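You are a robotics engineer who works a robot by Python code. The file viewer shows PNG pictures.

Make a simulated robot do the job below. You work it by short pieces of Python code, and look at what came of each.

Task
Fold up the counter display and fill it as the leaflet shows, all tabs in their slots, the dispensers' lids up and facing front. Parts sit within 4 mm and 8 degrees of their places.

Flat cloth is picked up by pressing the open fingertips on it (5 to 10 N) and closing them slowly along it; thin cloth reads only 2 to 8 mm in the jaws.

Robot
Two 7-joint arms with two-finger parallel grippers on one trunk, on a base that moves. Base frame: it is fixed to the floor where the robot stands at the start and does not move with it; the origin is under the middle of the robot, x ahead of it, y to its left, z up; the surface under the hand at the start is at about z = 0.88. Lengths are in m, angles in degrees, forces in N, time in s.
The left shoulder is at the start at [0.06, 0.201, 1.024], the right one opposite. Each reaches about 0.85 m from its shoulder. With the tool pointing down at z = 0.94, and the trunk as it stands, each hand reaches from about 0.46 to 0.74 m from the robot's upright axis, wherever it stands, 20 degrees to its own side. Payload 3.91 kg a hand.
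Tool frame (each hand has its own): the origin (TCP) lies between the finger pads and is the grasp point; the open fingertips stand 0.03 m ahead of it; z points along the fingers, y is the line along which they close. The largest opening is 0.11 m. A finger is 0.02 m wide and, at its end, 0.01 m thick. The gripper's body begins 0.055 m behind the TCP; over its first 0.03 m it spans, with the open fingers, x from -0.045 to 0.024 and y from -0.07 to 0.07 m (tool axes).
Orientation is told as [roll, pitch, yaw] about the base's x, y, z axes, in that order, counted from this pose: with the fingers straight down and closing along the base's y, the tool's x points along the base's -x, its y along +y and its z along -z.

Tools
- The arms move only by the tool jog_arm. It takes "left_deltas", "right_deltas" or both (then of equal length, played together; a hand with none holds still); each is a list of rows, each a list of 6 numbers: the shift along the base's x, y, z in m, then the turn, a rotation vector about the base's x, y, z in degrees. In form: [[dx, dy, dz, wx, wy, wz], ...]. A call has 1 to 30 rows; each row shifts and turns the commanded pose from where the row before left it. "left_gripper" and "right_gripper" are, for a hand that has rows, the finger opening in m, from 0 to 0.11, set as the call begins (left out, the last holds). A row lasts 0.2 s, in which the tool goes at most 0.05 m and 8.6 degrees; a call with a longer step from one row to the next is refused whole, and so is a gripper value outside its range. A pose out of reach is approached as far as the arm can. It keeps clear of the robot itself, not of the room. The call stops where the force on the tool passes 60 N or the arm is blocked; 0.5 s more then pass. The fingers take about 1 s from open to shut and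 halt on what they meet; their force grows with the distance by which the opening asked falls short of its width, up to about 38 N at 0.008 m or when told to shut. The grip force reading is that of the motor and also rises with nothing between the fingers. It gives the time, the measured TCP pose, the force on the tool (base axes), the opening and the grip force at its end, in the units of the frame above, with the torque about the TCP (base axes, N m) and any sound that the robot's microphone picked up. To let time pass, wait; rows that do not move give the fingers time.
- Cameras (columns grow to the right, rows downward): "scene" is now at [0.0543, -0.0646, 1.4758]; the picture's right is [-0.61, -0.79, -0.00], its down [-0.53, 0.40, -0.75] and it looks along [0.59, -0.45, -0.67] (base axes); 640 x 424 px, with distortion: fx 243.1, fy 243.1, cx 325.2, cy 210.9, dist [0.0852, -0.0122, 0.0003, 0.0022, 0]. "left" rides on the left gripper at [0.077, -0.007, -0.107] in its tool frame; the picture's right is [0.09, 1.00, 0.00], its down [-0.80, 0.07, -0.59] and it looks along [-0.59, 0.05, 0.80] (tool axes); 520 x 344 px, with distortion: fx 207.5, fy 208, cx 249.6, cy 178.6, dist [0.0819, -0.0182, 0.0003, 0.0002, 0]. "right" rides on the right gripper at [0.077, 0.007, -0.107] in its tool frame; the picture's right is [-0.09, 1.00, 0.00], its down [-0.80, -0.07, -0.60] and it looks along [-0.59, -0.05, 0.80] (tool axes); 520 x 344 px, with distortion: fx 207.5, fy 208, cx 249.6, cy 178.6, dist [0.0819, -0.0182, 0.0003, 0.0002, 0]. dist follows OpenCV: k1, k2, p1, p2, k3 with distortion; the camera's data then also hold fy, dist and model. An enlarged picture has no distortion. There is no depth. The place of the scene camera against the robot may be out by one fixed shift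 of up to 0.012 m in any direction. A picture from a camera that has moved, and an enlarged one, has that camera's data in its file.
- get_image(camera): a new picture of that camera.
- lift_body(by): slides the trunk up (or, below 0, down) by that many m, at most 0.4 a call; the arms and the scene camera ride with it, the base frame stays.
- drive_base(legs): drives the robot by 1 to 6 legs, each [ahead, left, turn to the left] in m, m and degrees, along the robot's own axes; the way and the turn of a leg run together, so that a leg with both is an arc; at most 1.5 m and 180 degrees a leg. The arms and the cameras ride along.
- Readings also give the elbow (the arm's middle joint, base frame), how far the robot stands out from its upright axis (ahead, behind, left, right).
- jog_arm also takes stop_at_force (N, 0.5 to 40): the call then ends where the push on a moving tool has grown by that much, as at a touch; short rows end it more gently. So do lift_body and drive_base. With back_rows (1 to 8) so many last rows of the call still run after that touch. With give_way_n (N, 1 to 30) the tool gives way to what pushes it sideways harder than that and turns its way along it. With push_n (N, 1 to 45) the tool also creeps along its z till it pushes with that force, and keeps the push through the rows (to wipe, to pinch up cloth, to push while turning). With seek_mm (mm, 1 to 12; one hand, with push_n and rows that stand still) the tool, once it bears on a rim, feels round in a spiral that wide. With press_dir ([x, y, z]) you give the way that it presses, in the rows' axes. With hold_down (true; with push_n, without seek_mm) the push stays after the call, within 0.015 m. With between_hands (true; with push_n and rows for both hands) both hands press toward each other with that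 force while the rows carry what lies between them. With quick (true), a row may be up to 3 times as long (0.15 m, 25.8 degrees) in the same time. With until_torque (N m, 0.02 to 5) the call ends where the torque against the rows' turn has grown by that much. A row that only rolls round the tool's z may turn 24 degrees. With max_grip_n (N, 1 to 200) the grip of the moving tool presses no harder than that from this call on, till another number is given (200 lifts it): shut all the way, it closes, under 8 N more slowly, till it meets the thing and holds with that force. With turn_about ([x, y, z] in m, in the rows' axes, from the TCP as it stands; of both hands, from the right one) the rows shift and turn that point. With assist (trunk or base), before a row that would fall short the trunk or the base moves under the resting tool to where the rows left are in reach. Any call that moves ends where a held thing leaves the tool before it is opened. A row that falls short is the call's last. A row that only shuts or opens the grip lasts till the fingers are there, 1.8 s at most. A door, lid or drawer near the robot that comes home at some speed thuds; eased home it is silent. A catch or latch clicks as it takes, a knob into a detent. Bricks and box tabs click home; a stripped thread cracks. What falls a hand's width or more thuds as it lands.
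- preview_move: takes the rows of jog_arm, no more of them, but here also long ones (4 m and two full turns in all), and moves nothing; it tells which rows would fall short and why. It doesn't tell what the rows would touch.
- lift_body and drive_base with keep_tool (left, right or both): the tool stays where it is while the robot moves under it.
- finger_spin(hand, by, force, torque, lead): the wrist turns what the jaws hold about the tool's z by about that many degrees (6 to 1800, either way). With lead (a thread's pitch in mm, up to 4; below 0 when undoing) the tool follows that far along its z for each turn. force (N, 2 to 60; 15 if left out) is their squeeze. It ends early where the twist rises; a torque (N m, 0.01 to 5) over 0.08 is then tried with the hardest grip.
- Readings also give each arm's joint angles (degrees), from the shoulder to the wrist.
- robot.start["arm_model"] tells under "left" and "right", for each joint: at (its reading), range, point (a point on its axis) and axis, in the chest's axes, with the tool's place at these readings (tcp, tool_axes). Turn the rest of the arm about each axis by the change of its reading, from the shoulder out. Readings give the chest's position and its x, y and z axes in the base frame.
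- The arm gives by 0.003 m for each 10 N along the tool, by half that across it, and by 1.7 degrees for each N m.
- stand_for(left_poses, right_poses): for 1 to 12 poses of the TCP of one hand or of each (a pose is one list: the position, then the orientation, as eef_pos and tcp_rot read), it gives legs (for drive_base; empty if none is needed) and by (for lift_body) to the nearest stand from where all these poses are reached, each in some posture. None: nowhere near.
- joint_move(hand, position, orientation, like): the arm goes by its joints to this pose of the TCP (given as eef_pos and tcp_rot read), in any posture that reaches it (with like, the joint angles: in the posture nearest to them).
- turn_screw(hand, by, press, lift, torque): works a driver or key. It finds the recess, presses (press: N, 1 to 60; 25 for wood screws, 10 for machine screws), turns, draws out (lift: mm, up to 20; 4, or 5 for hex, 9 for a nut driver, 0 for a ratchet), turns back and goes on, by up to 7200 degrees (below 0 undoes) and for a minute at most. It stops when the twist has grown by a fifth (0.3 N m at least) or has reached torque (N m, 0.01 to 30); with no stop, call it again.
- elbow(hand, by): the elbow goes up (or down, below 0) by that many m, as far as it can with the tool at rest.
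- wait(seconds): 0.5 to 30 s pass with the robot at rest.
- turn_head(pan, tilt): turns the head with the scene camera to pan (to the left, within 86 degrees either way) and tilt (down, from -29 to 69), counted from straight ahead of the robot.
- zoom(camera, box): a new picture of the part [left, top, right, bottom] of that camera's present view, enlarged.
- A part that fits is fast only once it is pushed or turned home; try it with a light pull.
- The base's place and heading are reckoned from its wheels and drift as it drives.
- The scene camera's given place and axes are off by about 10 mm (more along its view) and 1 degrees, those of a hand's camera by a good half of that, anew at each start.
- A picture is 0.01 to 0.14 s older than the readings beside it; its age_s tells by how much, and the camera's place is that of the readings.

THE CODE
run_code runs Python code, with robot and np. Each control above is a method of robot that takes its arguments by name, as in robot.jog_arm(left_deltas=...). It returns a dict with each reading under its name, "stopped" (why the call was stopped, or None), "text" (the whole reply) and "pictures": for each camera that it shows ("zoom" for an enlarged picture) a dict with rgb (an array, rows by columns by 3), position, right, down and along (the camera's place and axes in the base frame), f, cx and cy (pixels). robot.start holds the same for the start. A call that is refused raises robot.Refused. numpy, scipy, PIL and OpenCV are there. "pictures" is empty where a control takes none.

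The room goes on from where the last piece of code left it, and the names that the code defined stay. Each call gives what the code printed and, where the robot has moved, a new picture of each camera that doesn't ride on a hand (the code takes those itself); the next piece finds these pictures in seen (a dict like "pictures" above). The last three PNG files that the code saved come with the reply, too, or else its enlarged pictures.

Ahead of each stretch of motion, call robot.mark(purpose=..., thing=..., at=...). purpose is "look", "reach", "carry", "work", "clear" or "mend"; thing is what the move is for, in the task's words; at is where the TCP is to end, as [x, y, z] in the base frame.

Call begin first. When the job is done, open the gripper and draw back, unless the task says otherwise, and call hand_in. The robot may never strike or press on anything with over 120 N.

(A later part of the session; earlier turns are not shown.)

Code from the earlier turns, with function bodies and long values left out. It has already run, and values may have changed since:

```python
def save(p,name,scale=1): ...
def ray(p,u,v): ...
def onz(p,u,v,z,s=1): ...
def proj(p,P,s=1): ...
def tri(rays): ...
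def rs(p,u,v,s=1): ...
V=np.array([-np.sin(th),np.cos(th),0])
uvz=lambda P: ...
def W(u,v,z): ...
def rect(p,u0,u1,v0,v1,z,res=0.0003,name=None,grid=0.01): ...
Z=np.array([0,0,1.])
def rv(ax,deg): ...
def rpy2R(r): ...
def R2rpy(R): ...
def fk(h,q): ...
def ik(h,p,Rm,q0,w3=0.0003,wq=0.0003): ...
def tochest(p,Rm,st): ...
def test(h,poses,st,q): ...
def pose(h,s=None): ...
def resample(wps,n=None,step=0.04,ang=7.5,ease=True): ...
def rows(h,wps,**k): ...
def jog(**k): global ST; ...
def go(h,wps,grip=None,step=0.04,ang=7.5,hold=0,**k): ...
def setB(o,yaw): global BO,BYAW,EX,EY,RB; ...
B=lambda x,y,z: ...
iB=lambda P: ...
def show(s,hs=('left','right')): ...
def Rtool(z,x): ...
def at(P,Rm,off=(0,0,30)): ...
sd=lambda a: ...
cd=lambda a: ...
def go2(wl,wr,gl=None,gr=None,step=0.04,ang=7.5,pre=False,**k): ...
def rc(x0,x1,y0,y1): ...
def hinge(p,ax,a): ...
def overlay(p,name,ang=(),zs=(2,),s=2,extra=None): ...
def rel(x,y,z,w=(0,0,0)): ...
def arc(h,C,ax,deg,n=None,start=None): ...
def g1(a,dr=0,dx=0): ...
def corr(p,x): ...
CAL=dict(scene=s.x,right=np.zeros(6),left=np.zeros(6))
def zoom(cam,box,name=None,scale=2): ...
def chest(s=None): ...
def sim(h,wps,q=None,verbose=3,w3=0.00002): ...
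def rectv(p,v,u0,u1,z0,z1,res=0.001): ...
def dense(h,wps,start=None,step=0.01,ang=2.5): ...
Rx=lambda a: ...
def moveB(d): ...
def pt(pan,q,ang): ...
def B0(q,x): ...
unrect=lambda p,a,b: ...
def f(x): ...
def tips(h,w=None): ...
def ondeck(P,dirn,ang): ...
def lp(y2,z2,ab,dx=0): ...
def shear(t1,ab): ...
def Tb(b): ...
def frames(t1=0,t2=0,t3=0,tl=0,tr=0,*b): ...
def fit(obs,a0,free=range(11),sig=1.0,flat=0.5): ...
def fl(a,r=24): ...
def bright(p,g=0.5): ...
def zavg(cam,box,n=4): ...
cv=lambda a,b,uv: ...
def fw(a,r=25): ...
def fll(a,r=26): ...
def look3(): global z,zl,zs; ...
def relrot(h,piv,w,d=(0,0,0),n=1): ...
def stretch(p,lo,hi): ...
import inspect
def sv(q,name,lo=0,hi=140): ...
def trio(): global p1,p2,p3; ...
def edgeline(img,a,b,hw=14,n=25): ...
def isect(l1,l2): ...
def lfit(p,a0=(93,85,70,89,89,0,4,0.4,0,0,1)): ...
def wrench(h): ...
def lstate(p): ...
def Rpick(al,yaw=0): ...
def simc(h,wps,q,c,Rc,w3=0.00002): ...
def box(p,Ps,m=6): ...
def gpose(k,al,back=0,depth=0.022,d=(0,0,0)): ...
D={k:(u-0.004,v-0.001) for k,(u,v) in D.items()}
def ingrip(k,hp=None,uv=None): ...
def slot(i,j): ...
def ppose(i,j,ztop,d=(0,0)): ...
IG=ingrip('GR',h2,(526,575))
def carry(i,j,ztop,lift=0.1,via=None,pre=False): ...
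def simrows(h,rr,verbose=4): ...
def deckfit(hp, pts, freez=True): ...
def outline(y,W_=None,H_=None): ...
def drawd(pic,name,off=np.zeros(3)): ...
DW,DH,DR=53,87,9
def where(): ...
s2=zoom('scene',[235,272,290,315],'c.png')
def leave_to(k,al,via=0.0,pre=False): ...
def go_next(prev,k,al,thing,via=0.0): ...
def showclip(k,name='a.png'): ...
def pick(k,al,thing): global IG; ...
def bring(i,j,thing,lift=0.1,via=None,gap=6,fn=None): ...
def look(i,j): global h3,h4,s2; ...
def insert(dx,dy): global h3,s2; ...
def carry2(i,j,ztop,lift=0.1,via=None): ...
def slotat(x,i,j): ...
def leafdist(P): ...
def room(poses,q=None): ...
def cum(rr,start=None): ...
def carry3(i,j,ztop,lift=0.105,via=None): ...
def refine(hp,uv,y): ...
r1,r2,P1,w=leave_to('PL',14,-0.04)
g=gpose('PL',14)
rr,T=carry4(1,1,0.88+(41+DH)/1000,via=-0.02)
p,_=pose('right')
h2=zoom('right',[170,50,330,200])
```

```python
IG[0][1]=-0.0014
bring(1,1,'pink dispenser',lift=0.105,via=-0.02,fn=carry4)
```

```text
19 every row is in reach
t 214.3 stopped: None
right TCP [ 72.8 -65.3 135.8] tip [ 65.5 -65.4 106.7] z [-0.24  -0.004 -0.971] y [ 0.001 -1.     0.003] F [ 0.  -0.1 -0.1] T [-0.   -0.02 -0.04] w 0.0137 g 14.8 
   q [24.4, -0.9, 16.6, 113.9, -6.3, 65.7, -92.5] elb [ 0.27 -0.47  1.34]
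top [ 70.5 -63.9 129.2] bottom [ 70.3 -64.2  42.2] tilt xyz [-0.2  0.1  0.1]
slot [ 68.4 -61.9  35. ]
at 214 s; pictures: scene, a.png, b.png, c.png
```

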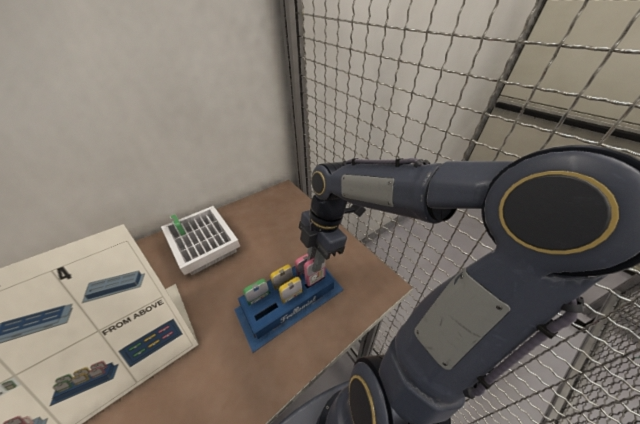

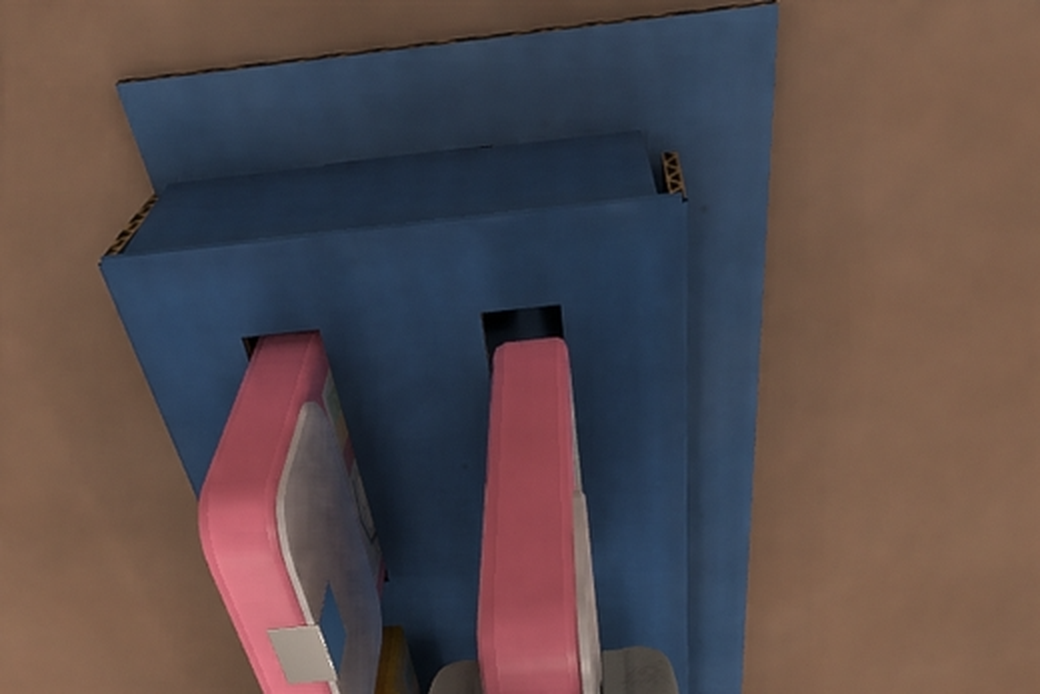

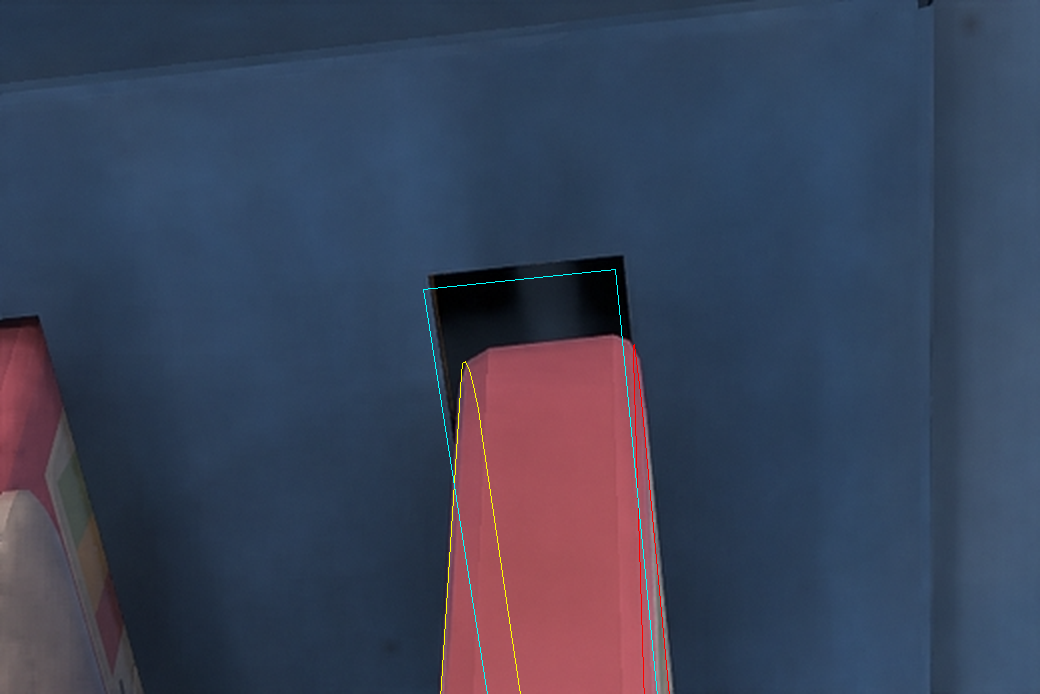

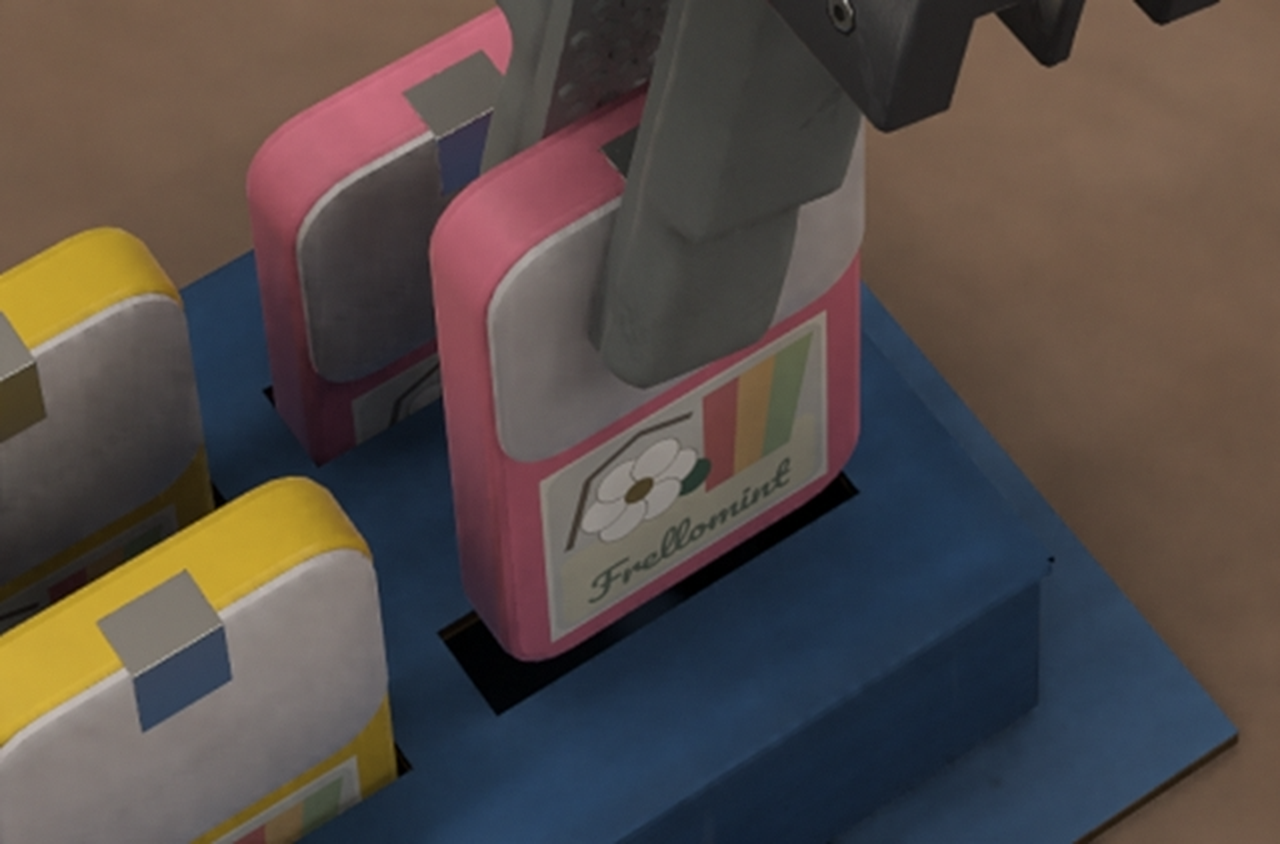

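```python
insert(-1.4,1.5)
```

```text
top [ 70.5 -63.9 129.2] bottom [ 70.3 -64.2  42.2] tilt xyz [-0.2  0.1  0.1]
t 216.9 stopped: stopped in row 11 (right hand): the force on the tool changed by as much as was asked; the commanded pose now lies on the row's line, as far along as the tool got
right TCP [ 70.9 -63.   97.2] tip [ 63.8 -63.1  68.1] z [-0.239 -0.004 -0.971] y [ 0.001 -1.     0.003] F [ 0.7 -0.6 -0.5] T [ 0.01  0.   -0.01] w 0.0137 g 15.1 
   q [24.8, 2.8, 15.7, 117.8, -8.1, 58.2, -92.2] elb [ 0.29 -0.48  1.34]
  > stopped in row 11 (right hand): the force on the tool changed by as much as was asked; the commanded pose now lies on the row's line, as far along as the tool got
top [ 68.6 -61.6  90.6] bottom [ 68.6 -61.9   3.6] tilt xyz [-0.2 -0.   0.1]
at 217 s; pictures: scene, a.png, c.png
```

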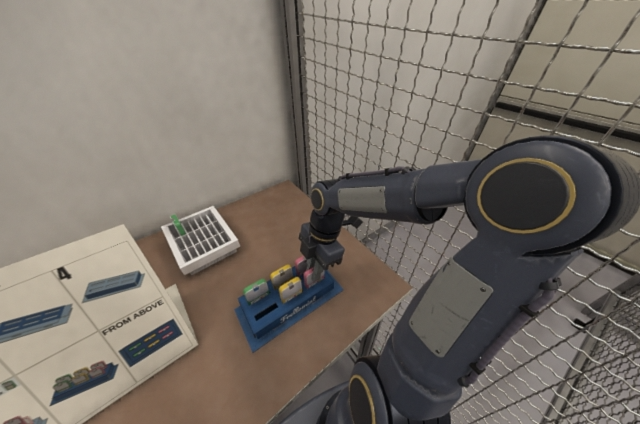

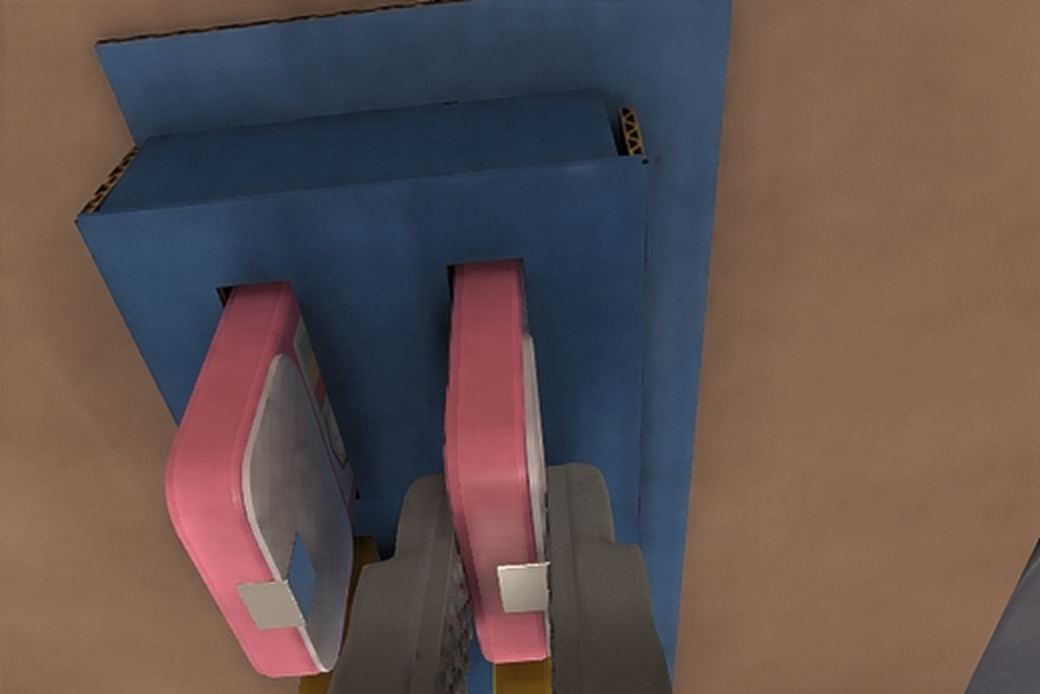

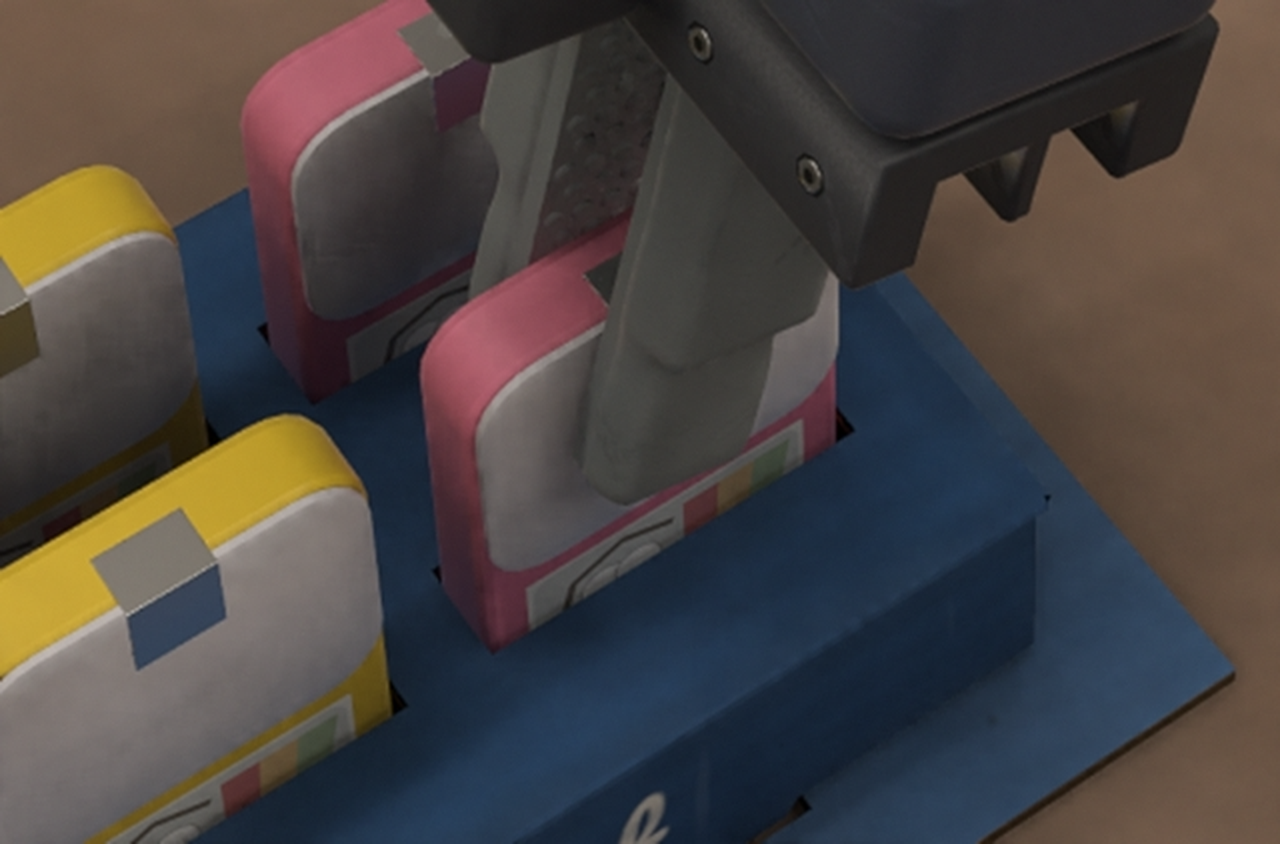

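```python
r1,r2,P1,w=leave_to('GL',30,-0.025); g=gpose('GL',30); room(cum(r1+r2)+[g,(g[0]+Z*0.056,g[1])])
go_next('pink dispenser','GL',30,'green dispenser',via=-0.025)
h1=showclip('GL'); s1=zoom('scene',[80,130,260,290],'b.png')
```

```text
{'rail': (0.073, 14), 'box': (0.107, 14), 'cam': (0.054, 16), 'wrist': (0.028, 17), 'arm': (0.03, 18), 'err': 0, 'q4': 37}
every row is in reach
t 221.2 stopped: None
right TCP [-166.2  292.1  124.5] tip [-167.   307.1   98.5] z [-0.026  0.501 -0.865] y [-0.999 -0.048  0.002] F [-0.   0.4  0.2] T [ 0.01 -0.01  0.03] w 0.0278 g 0.1 
   q [-21.7, 57.4, -2.8, 49.1, -31.0, 53.8, 29.4] elb [ 0.54 -0.32  1.23]
at 221 s; pictures: scene, a.png, b.png
```

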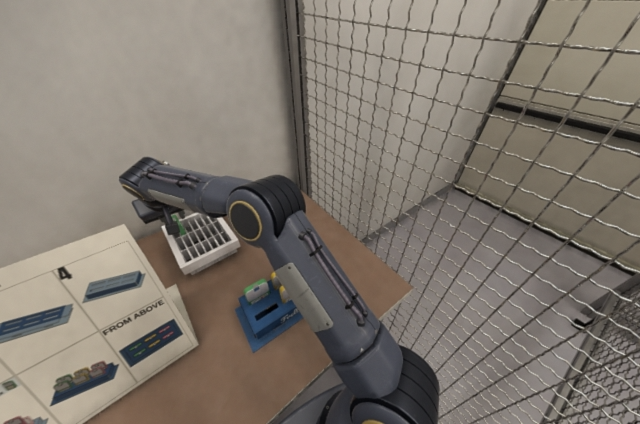

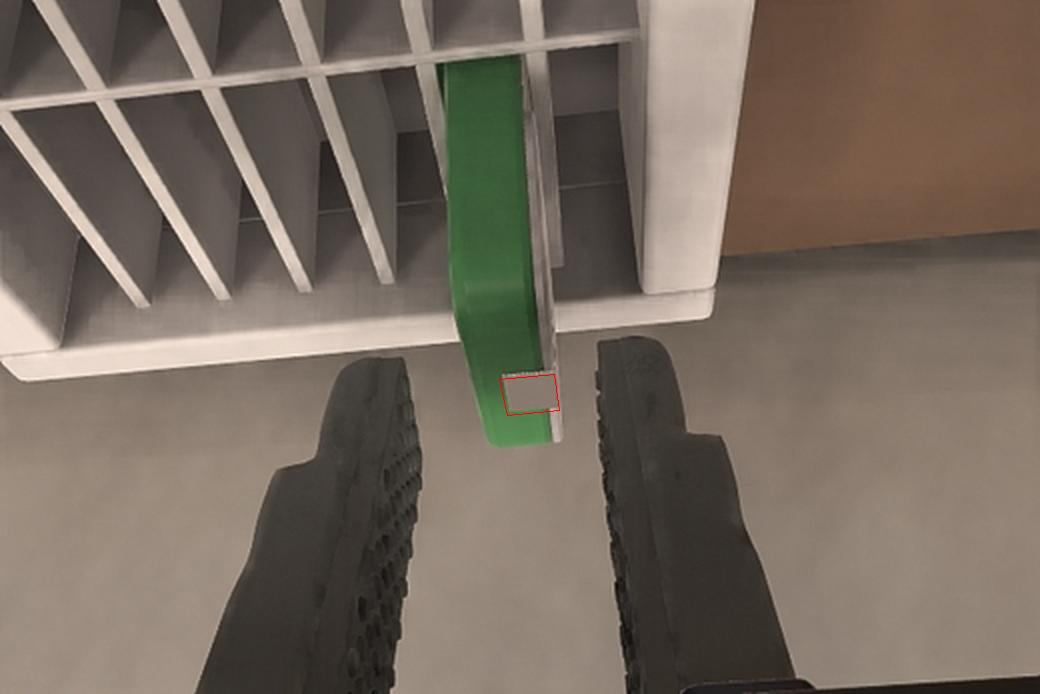

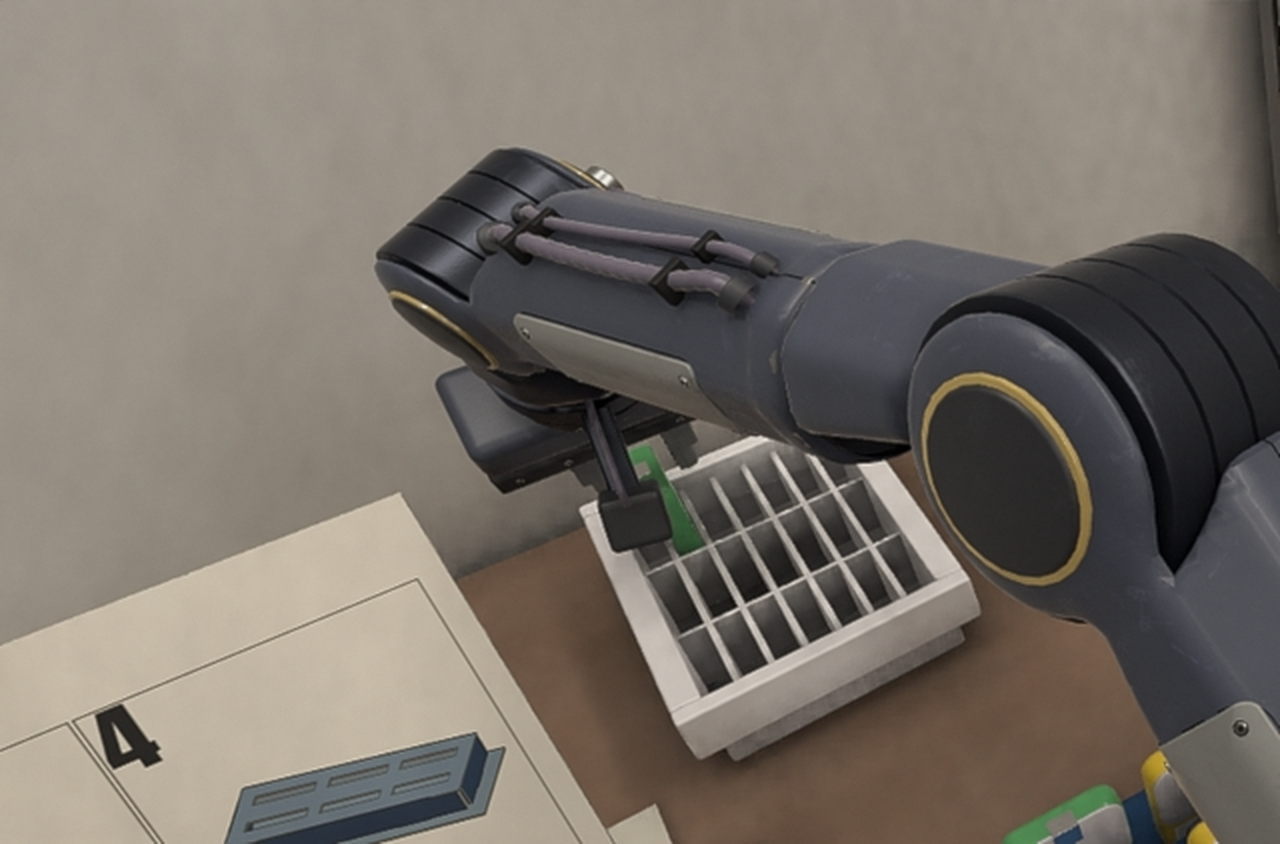

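```python
D['GL']=(D['GL'][0]-0.001,D['GL'][1]+0.0005)
pick('GL',30,'green dispenser'); IG[0][1]=-0.0015
rr,T=carry4(-1,1,0.88+(41+DH)/1000,via=-0.02); room(cum(rr)); simrows('right',rr)
p,_=pose('right'); print(np.round([iB(p+c) for c in np.cumsum(np.array(rr)[:,:3],0)]).tolist())
Tf=ppose(-1,1,0.88+(2.4+DH)/1000); print('camera at',np.round(iB(Tf[0]+Tf[1]@np.array([0.077,0.007,-0.107]))),'rail',np.round(iB(Tf[0]+Tf[1]@np.array([0.024,0,-0.055]))))
h2=zoom('right',[170,50,330,200]); drawd(h2,'a.png')
```

```text
t 222.5 stopped: None
right TCP [-168.1  308.6   94.1] tip [-169.1  323.6   68.1] z [-0.033  0.499 -0.866] y [-0.998 -0.061  0.003] F [-0.4 -0.4  0.8] T [ 0.03  0.   -0.03] w 0.0278 g 0.0 
   q [-20.0, 62.2, -2.5, 45.1, -30.7, 52.4, 27.9] elb [ 0.56 -0.32  1.21]
t 224.6 stopped: None
right TCP [-170.1  308.    93.3] tip [-171.   323.    67.3] z [-0.03   0.498 -0.867] y [-0.998 -0.062 -0.002] F [ 0.6 -0.8 -0.5] T [ 0.01  0.04 -0.04] w 0.0138 g 18.6 
   q [-20.2, 62.3, -2.7, 45.0, -30.8, 52.5, 28.0] elb [ 0.56 -0.32  1.21]
  > left_mean force: [-0.05, 0.02, -0.01]
  > right_mean force: [-0.12, 0.0, 0.06]
[-6.7 -1.6  7.7]
{'rail': (0.069, 4), 'box': (0.094, 7), 'cam': (0.052, 3), 'wrist': (0.032, 0), 'arm': (0.029, 0), 'err': 0, 'q4': 38}
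0 [-20.  62.  -2.  44. -30.  54.  27.] err 0.000 0.0 elbow [ 0.56  -0.317  1.209]
4 [-18.  49.   2.  53. -29.  56.  17.] err 0.000 0.0 elbow [ 0.521 -0.36   1.261]
8 [ -3.  28.  17.  82. -18.  51. -18.] err 0.000 0.0 elbow [ 0.433 -0.453  1.309]
12 [ 14.  12.  28. 100.   1.  58. -59.] err 0.000 0.0 elbow [ 0.342 -0.483  1.331]
16 [ 19.   2.  26. 115.  10.  61. -85.] err 0.000 0.0 elbow [ 0.286 -0.473  1.341]
18 [ 19.   5.  26. 119.   9.  55. -87.] err 0.000 0.0 elbow [ 0.302 -0.478  1.338]
[[-170.0, 308.0, 101.0], [-170.0, 308.0, 125.0], [-170.0, 308.0, 149.0], [-161.0, 304.0, 167.0], [-139.0, 273.0, 177.0], [-126.0, 245.0, 183.0], [-116.0, 216.0, 188.0], [-109.0, 186.0, 191.0], [-101.0, 157.0, 194.0], [-94.0, 128.0, 198.0], [-87.0, 95.0, 198.0], [-81.0, 61.0, 198.0], [-74.0, 27.0, 198.0], [-68.0, -7.0, 198.0], [-62.0, -41.0, 198.0], [-57.0, -64.0, 186.0], [-57.0, -64.0, 163.0], [-57.0, -64.0, 140.0], [-57.0, -64.0, 131.0]]
camera at [ 63. -70. 147.] rail [ -9. -64. 128.]
at 225 s; pictures: scene, a.png
```

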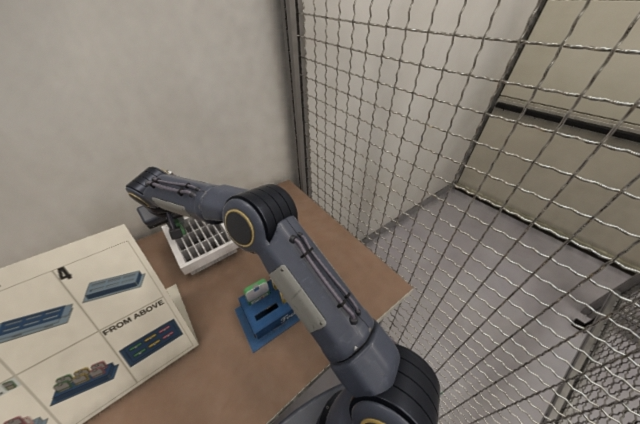

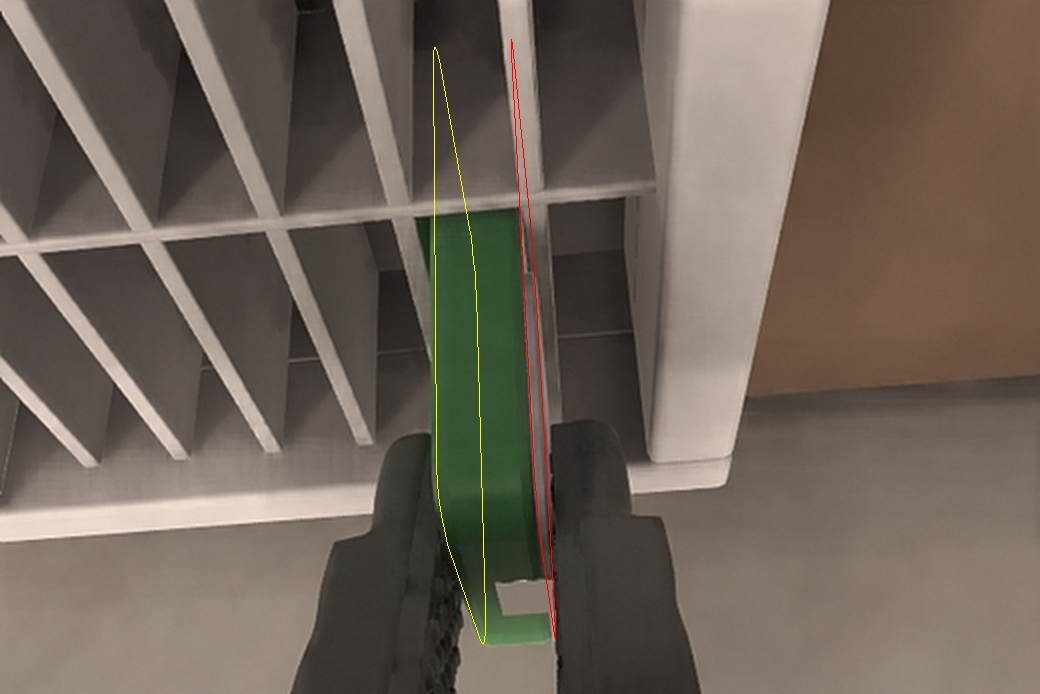

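```python
DK=np.array([-0.8,10.0,0.05])
bring(-1,1,'green dispenser',lift=0.107,via=-0.02,fn=carry4)
```

```text
19 every row is in reach
t 228.8 stopped: None
right TCP [-56.4 -61.8 131.5] tip [-71.4 -61.7 105.5] z [-0.5    0.003 -0.866] y [-0.001 -1.    -0.003] F [-1.  -0.5 -0.3] T [ 0.01 -0.03  0.02] w 0.0138 g 18.8 
   q [23.1, 4.8, 29.7, 118.9, 9.0, 54.5, -86.1] elb [ 0.3  -0.48  1.34]
top [-66.1 -60.3 128.2] bottom [-66.2 -60.   41.2] tilt xyz [ 0.2  0.1 -0.1]
slot [-68.3 -61.6  35. ]
at 229 s; pictures: scene, a.png, b.png, c.png
```

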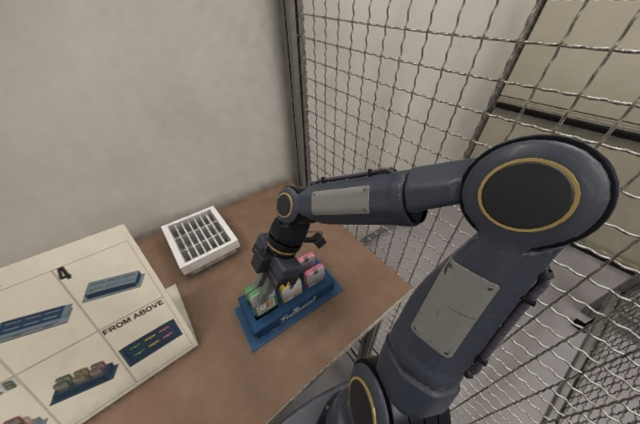

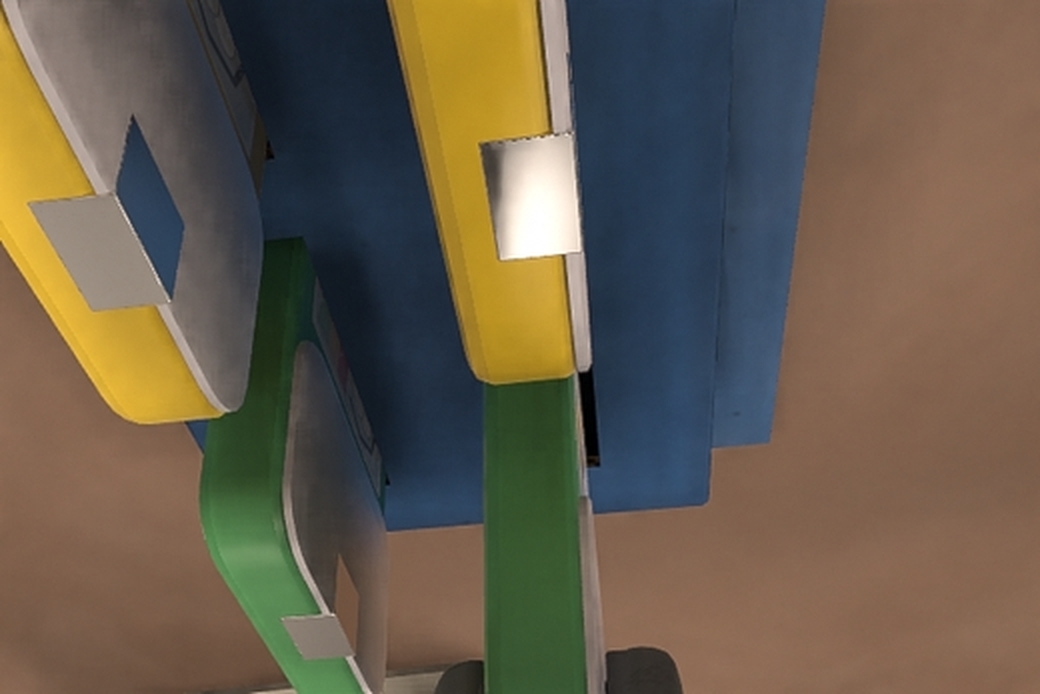

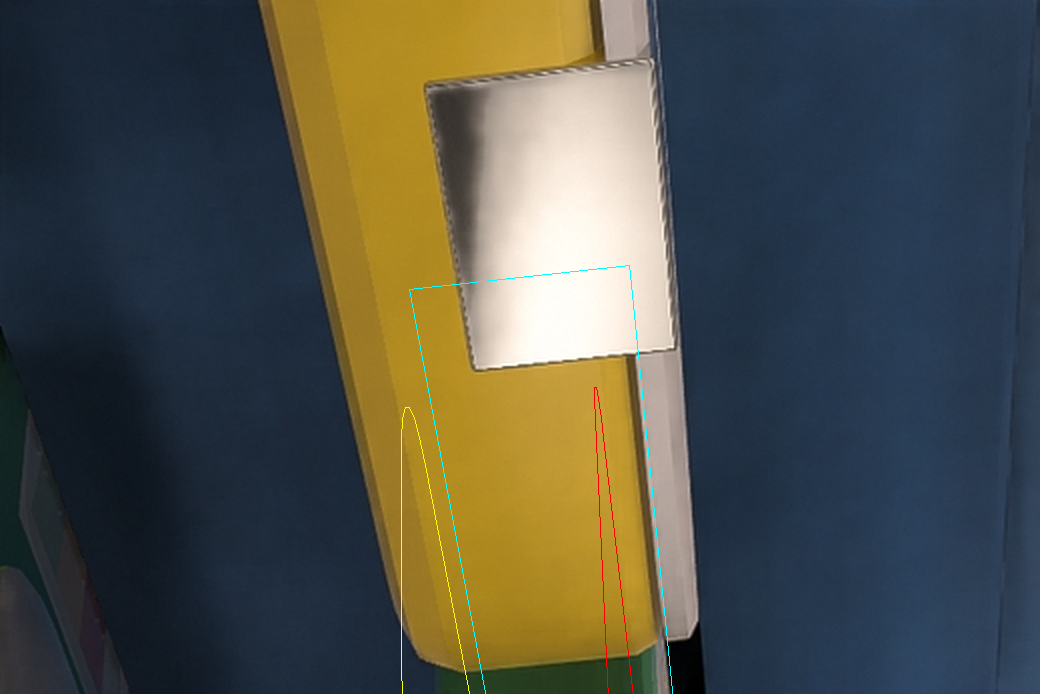

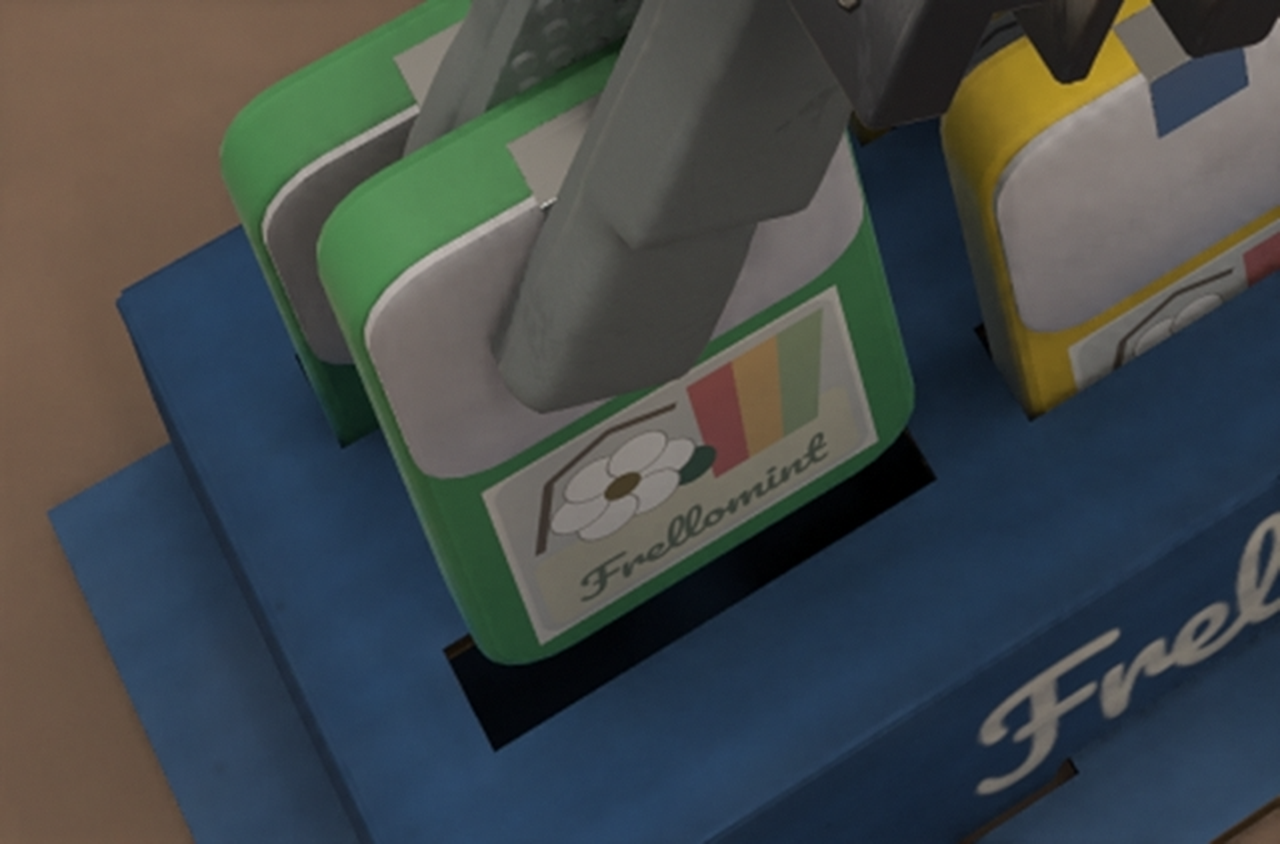

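```python
a=iB(onz(s2,497,752,0.9155,2)); b=iB(onz(s2,937,478,0.9155,2)); print('slot front corners',a,b,(a+b)/2)
def ony(p,uv,Y):
    o,d=rs(p,*uv,2); o2=iB(o); d2=RB.T@d; return o2+d2*(Y-o2[1])/d2[1]
for dy in(1,2,3):
    Yf=(a[1]+b[1])/2+0.8+dy; l=ony(s2,(540,644),Yf); r=ony(s2,(878,440),Yf); lt=ony(s2,(482,492),Yf); rt=ony(s2,(835,287),Yf); print(dy,np.round((l+r)/2,1),np.round((lt+rt)/2,1))
h6=zoom('right',[215,55,305,115],'a.png')
```

```text
slot front corners [-95.1044 -72.0904  35.5   ] [-39.5296 -71.4206  35.5   ] [-67.317  -71.7555  35.5   ]
1 [-65.6 -70.   48.1] [-65.5 -70.   83.6]
2 [-65.4 -69.   46.2] [-65.3 -69.   81.8]
3 [-65.3 -68.   44.3] [-65.2 -68.   80.1]
at 229 s; pictures: a.png
```

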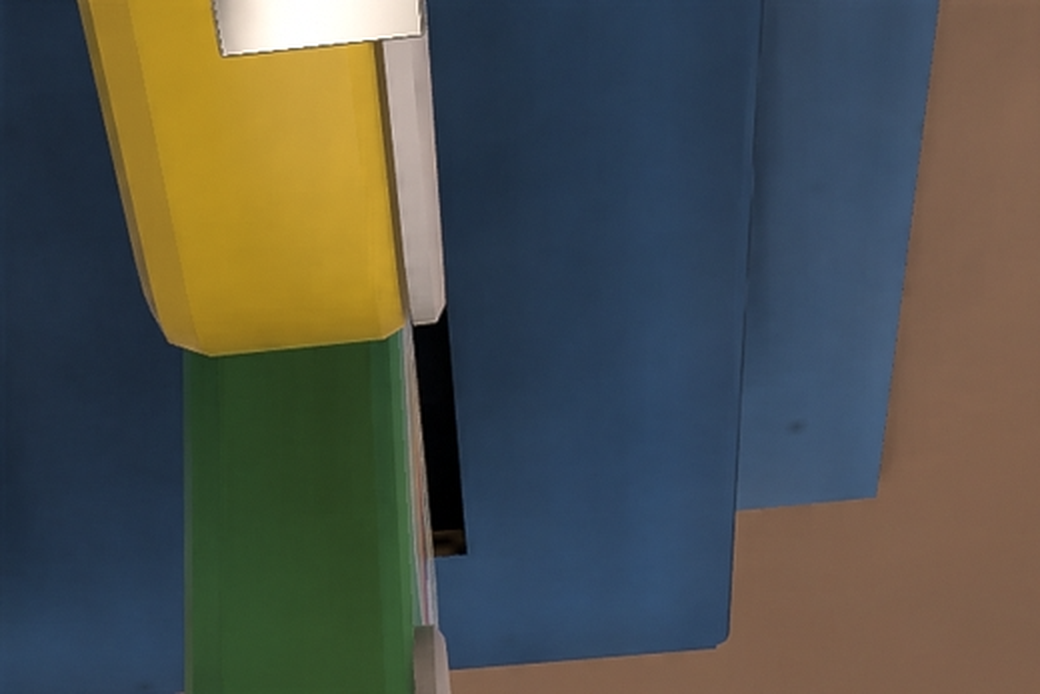

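```python
insert(-1.9,-2.1)
```

```text
top [-66.1 -60.3 128.2] bottom [-66.2 -60.   41.2] tilt xyz [ 0.2  0.1 -0.1]
t 231.5 stopped: stopped in row 11 (right hand): the force on the tool changed by as much as was asked; the commanded pose now lies on the row's line, as far along as the tool got
right TCP [-60.6 -63.2  92.4] tip [-75.6 -63.1  66.4] z [-0.5    0.004 -0.866] y [-0.    -1.    -0.005] F [-0.3  0.3  1. ] T [ 0.04 -0.04 -0.02] w 0.0138 g 18.4 
   q [23.3, 9.3, 28.6, 122.8, 7.3, 46.8, -87.5] elb [ 0.32 -0.49  1.33]
  > stopped in row 11 (right hand): the force on the tool changed by as much as was asked; the commanded pose now lies on the row's line, as far along as the tool got
top [-70.2 -61.7  89.1] bottom [-70.4 -61.3   2.1] tilt xyz [ 0.3  0.1 -0. ]
at 232 s; pictures: scene, a.png, c.png
```

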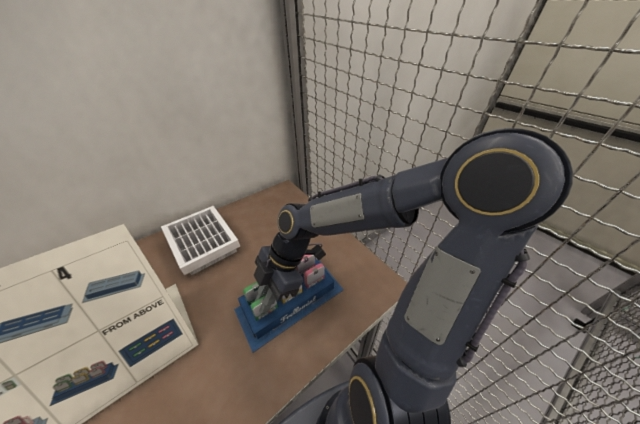

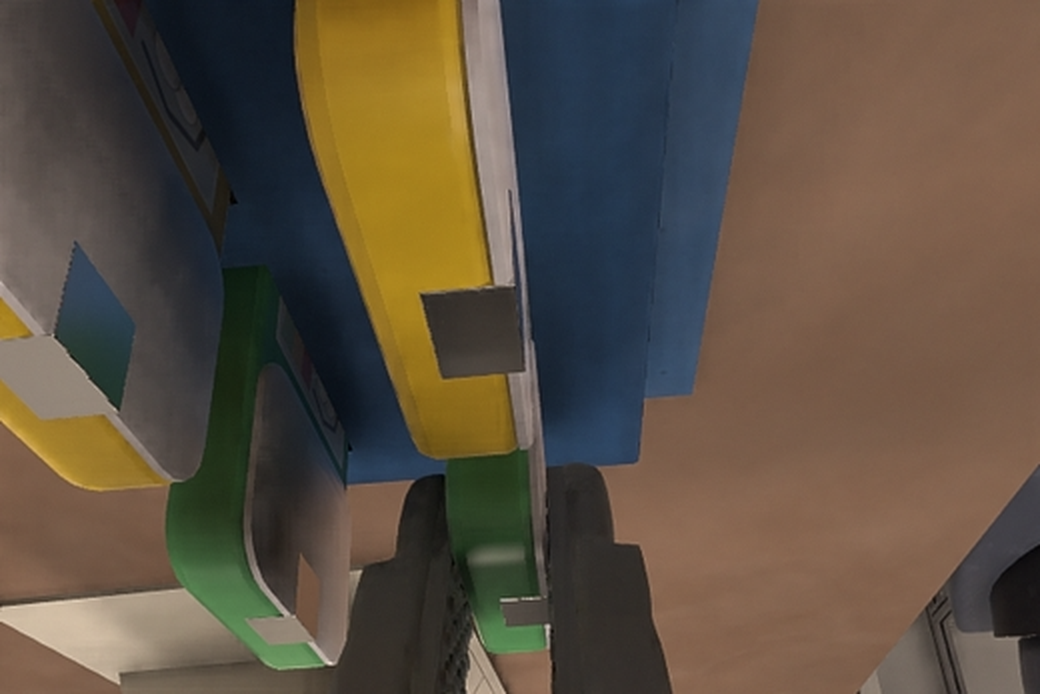

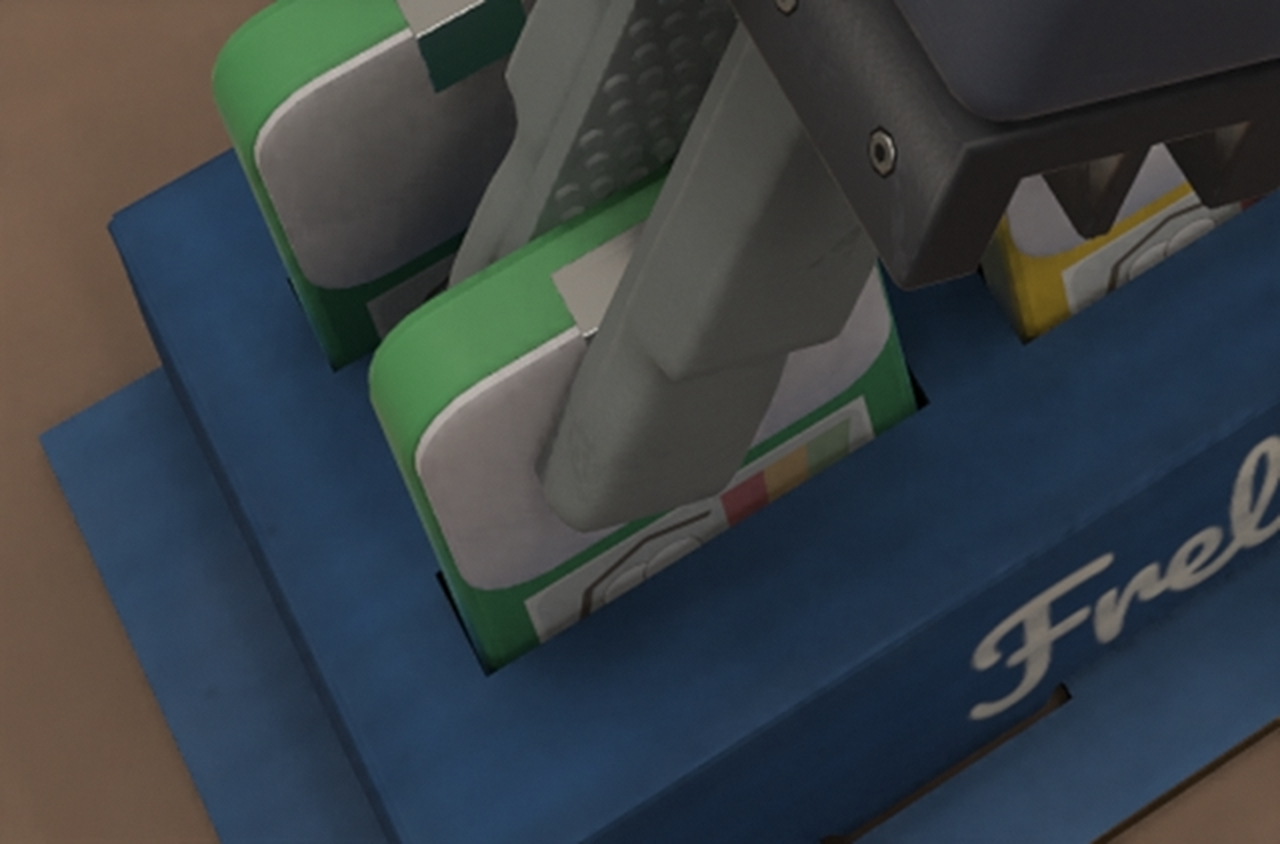

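```python
p,Rm=pose('right'); E=(W(0.62,-0.40,1.13),rv(EY,-20)@Rm); print(RB.T@E[1][:,2])
rr=resample([(p,Rm),(p+Z*0.01,Rm)],n=1)+resample([(p+Z*0.01,Rm),(p+Z*0.036,Rm)],n=1)+resample([(p+Z*0.036,Rm),(p+Z*0.07-V*0.015,Rm),E],n=6)
simrows('right',rr); print(robot.preview_move(right_deltas=rr)['text'][:100])
robot.mark(purpose='clear',thing='green dispenser',at=list(map(float,E[0])))
robot.jog_arm(right_deltas=[[0]*6]*2,right_gripper=0.028)
jog(right_deltas=rr)
f1=zoom('scene',[222,238,352,356],'a.png'); f2=zoom('right',[90,20,420,215],'b.png'); f3=corr(robot.get_image(camera='left')['pictures']['left'],CAL['left']); save(f3,'c.png',2)
```

```text
[-0.1737  0.0042 -0.9848]
0 [ 23.   9.  29. 122.   7.  48. -87.] err 0.000 0.0 elbow [ 0.321 -0.489  1.332]
4 [ 23.   2.  29. 106.   2.  71. -82.] err 0.000 0.0 elbow [ 0.285 -0.475  1.341]
7 [ 20.   6.  29.  89. -13.  87. -78.] err 0.000 0.0 elbow [ 0.308 -0.482  1.336]
every row is in reach
t 234.5 stopped: None
right TCP [ 48.7  -5.2 251. ] tip [ 43.4  -5.3 221.5] z [-0.179 -0.002 -0.984] y [-0.001 -1.     0.002] F [-0.5 -0.6 -0.8] T [-0.01 -0.01  0.01] w 0.0278 g 0.0 
   q [20.1, 5.8, 28.7, 88.6, -12.5, 87.3, -77.9] elb [ 0.31 -0.48  1.34]
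at 234 s; pictures: scene, a.png, b.png, c.png
```

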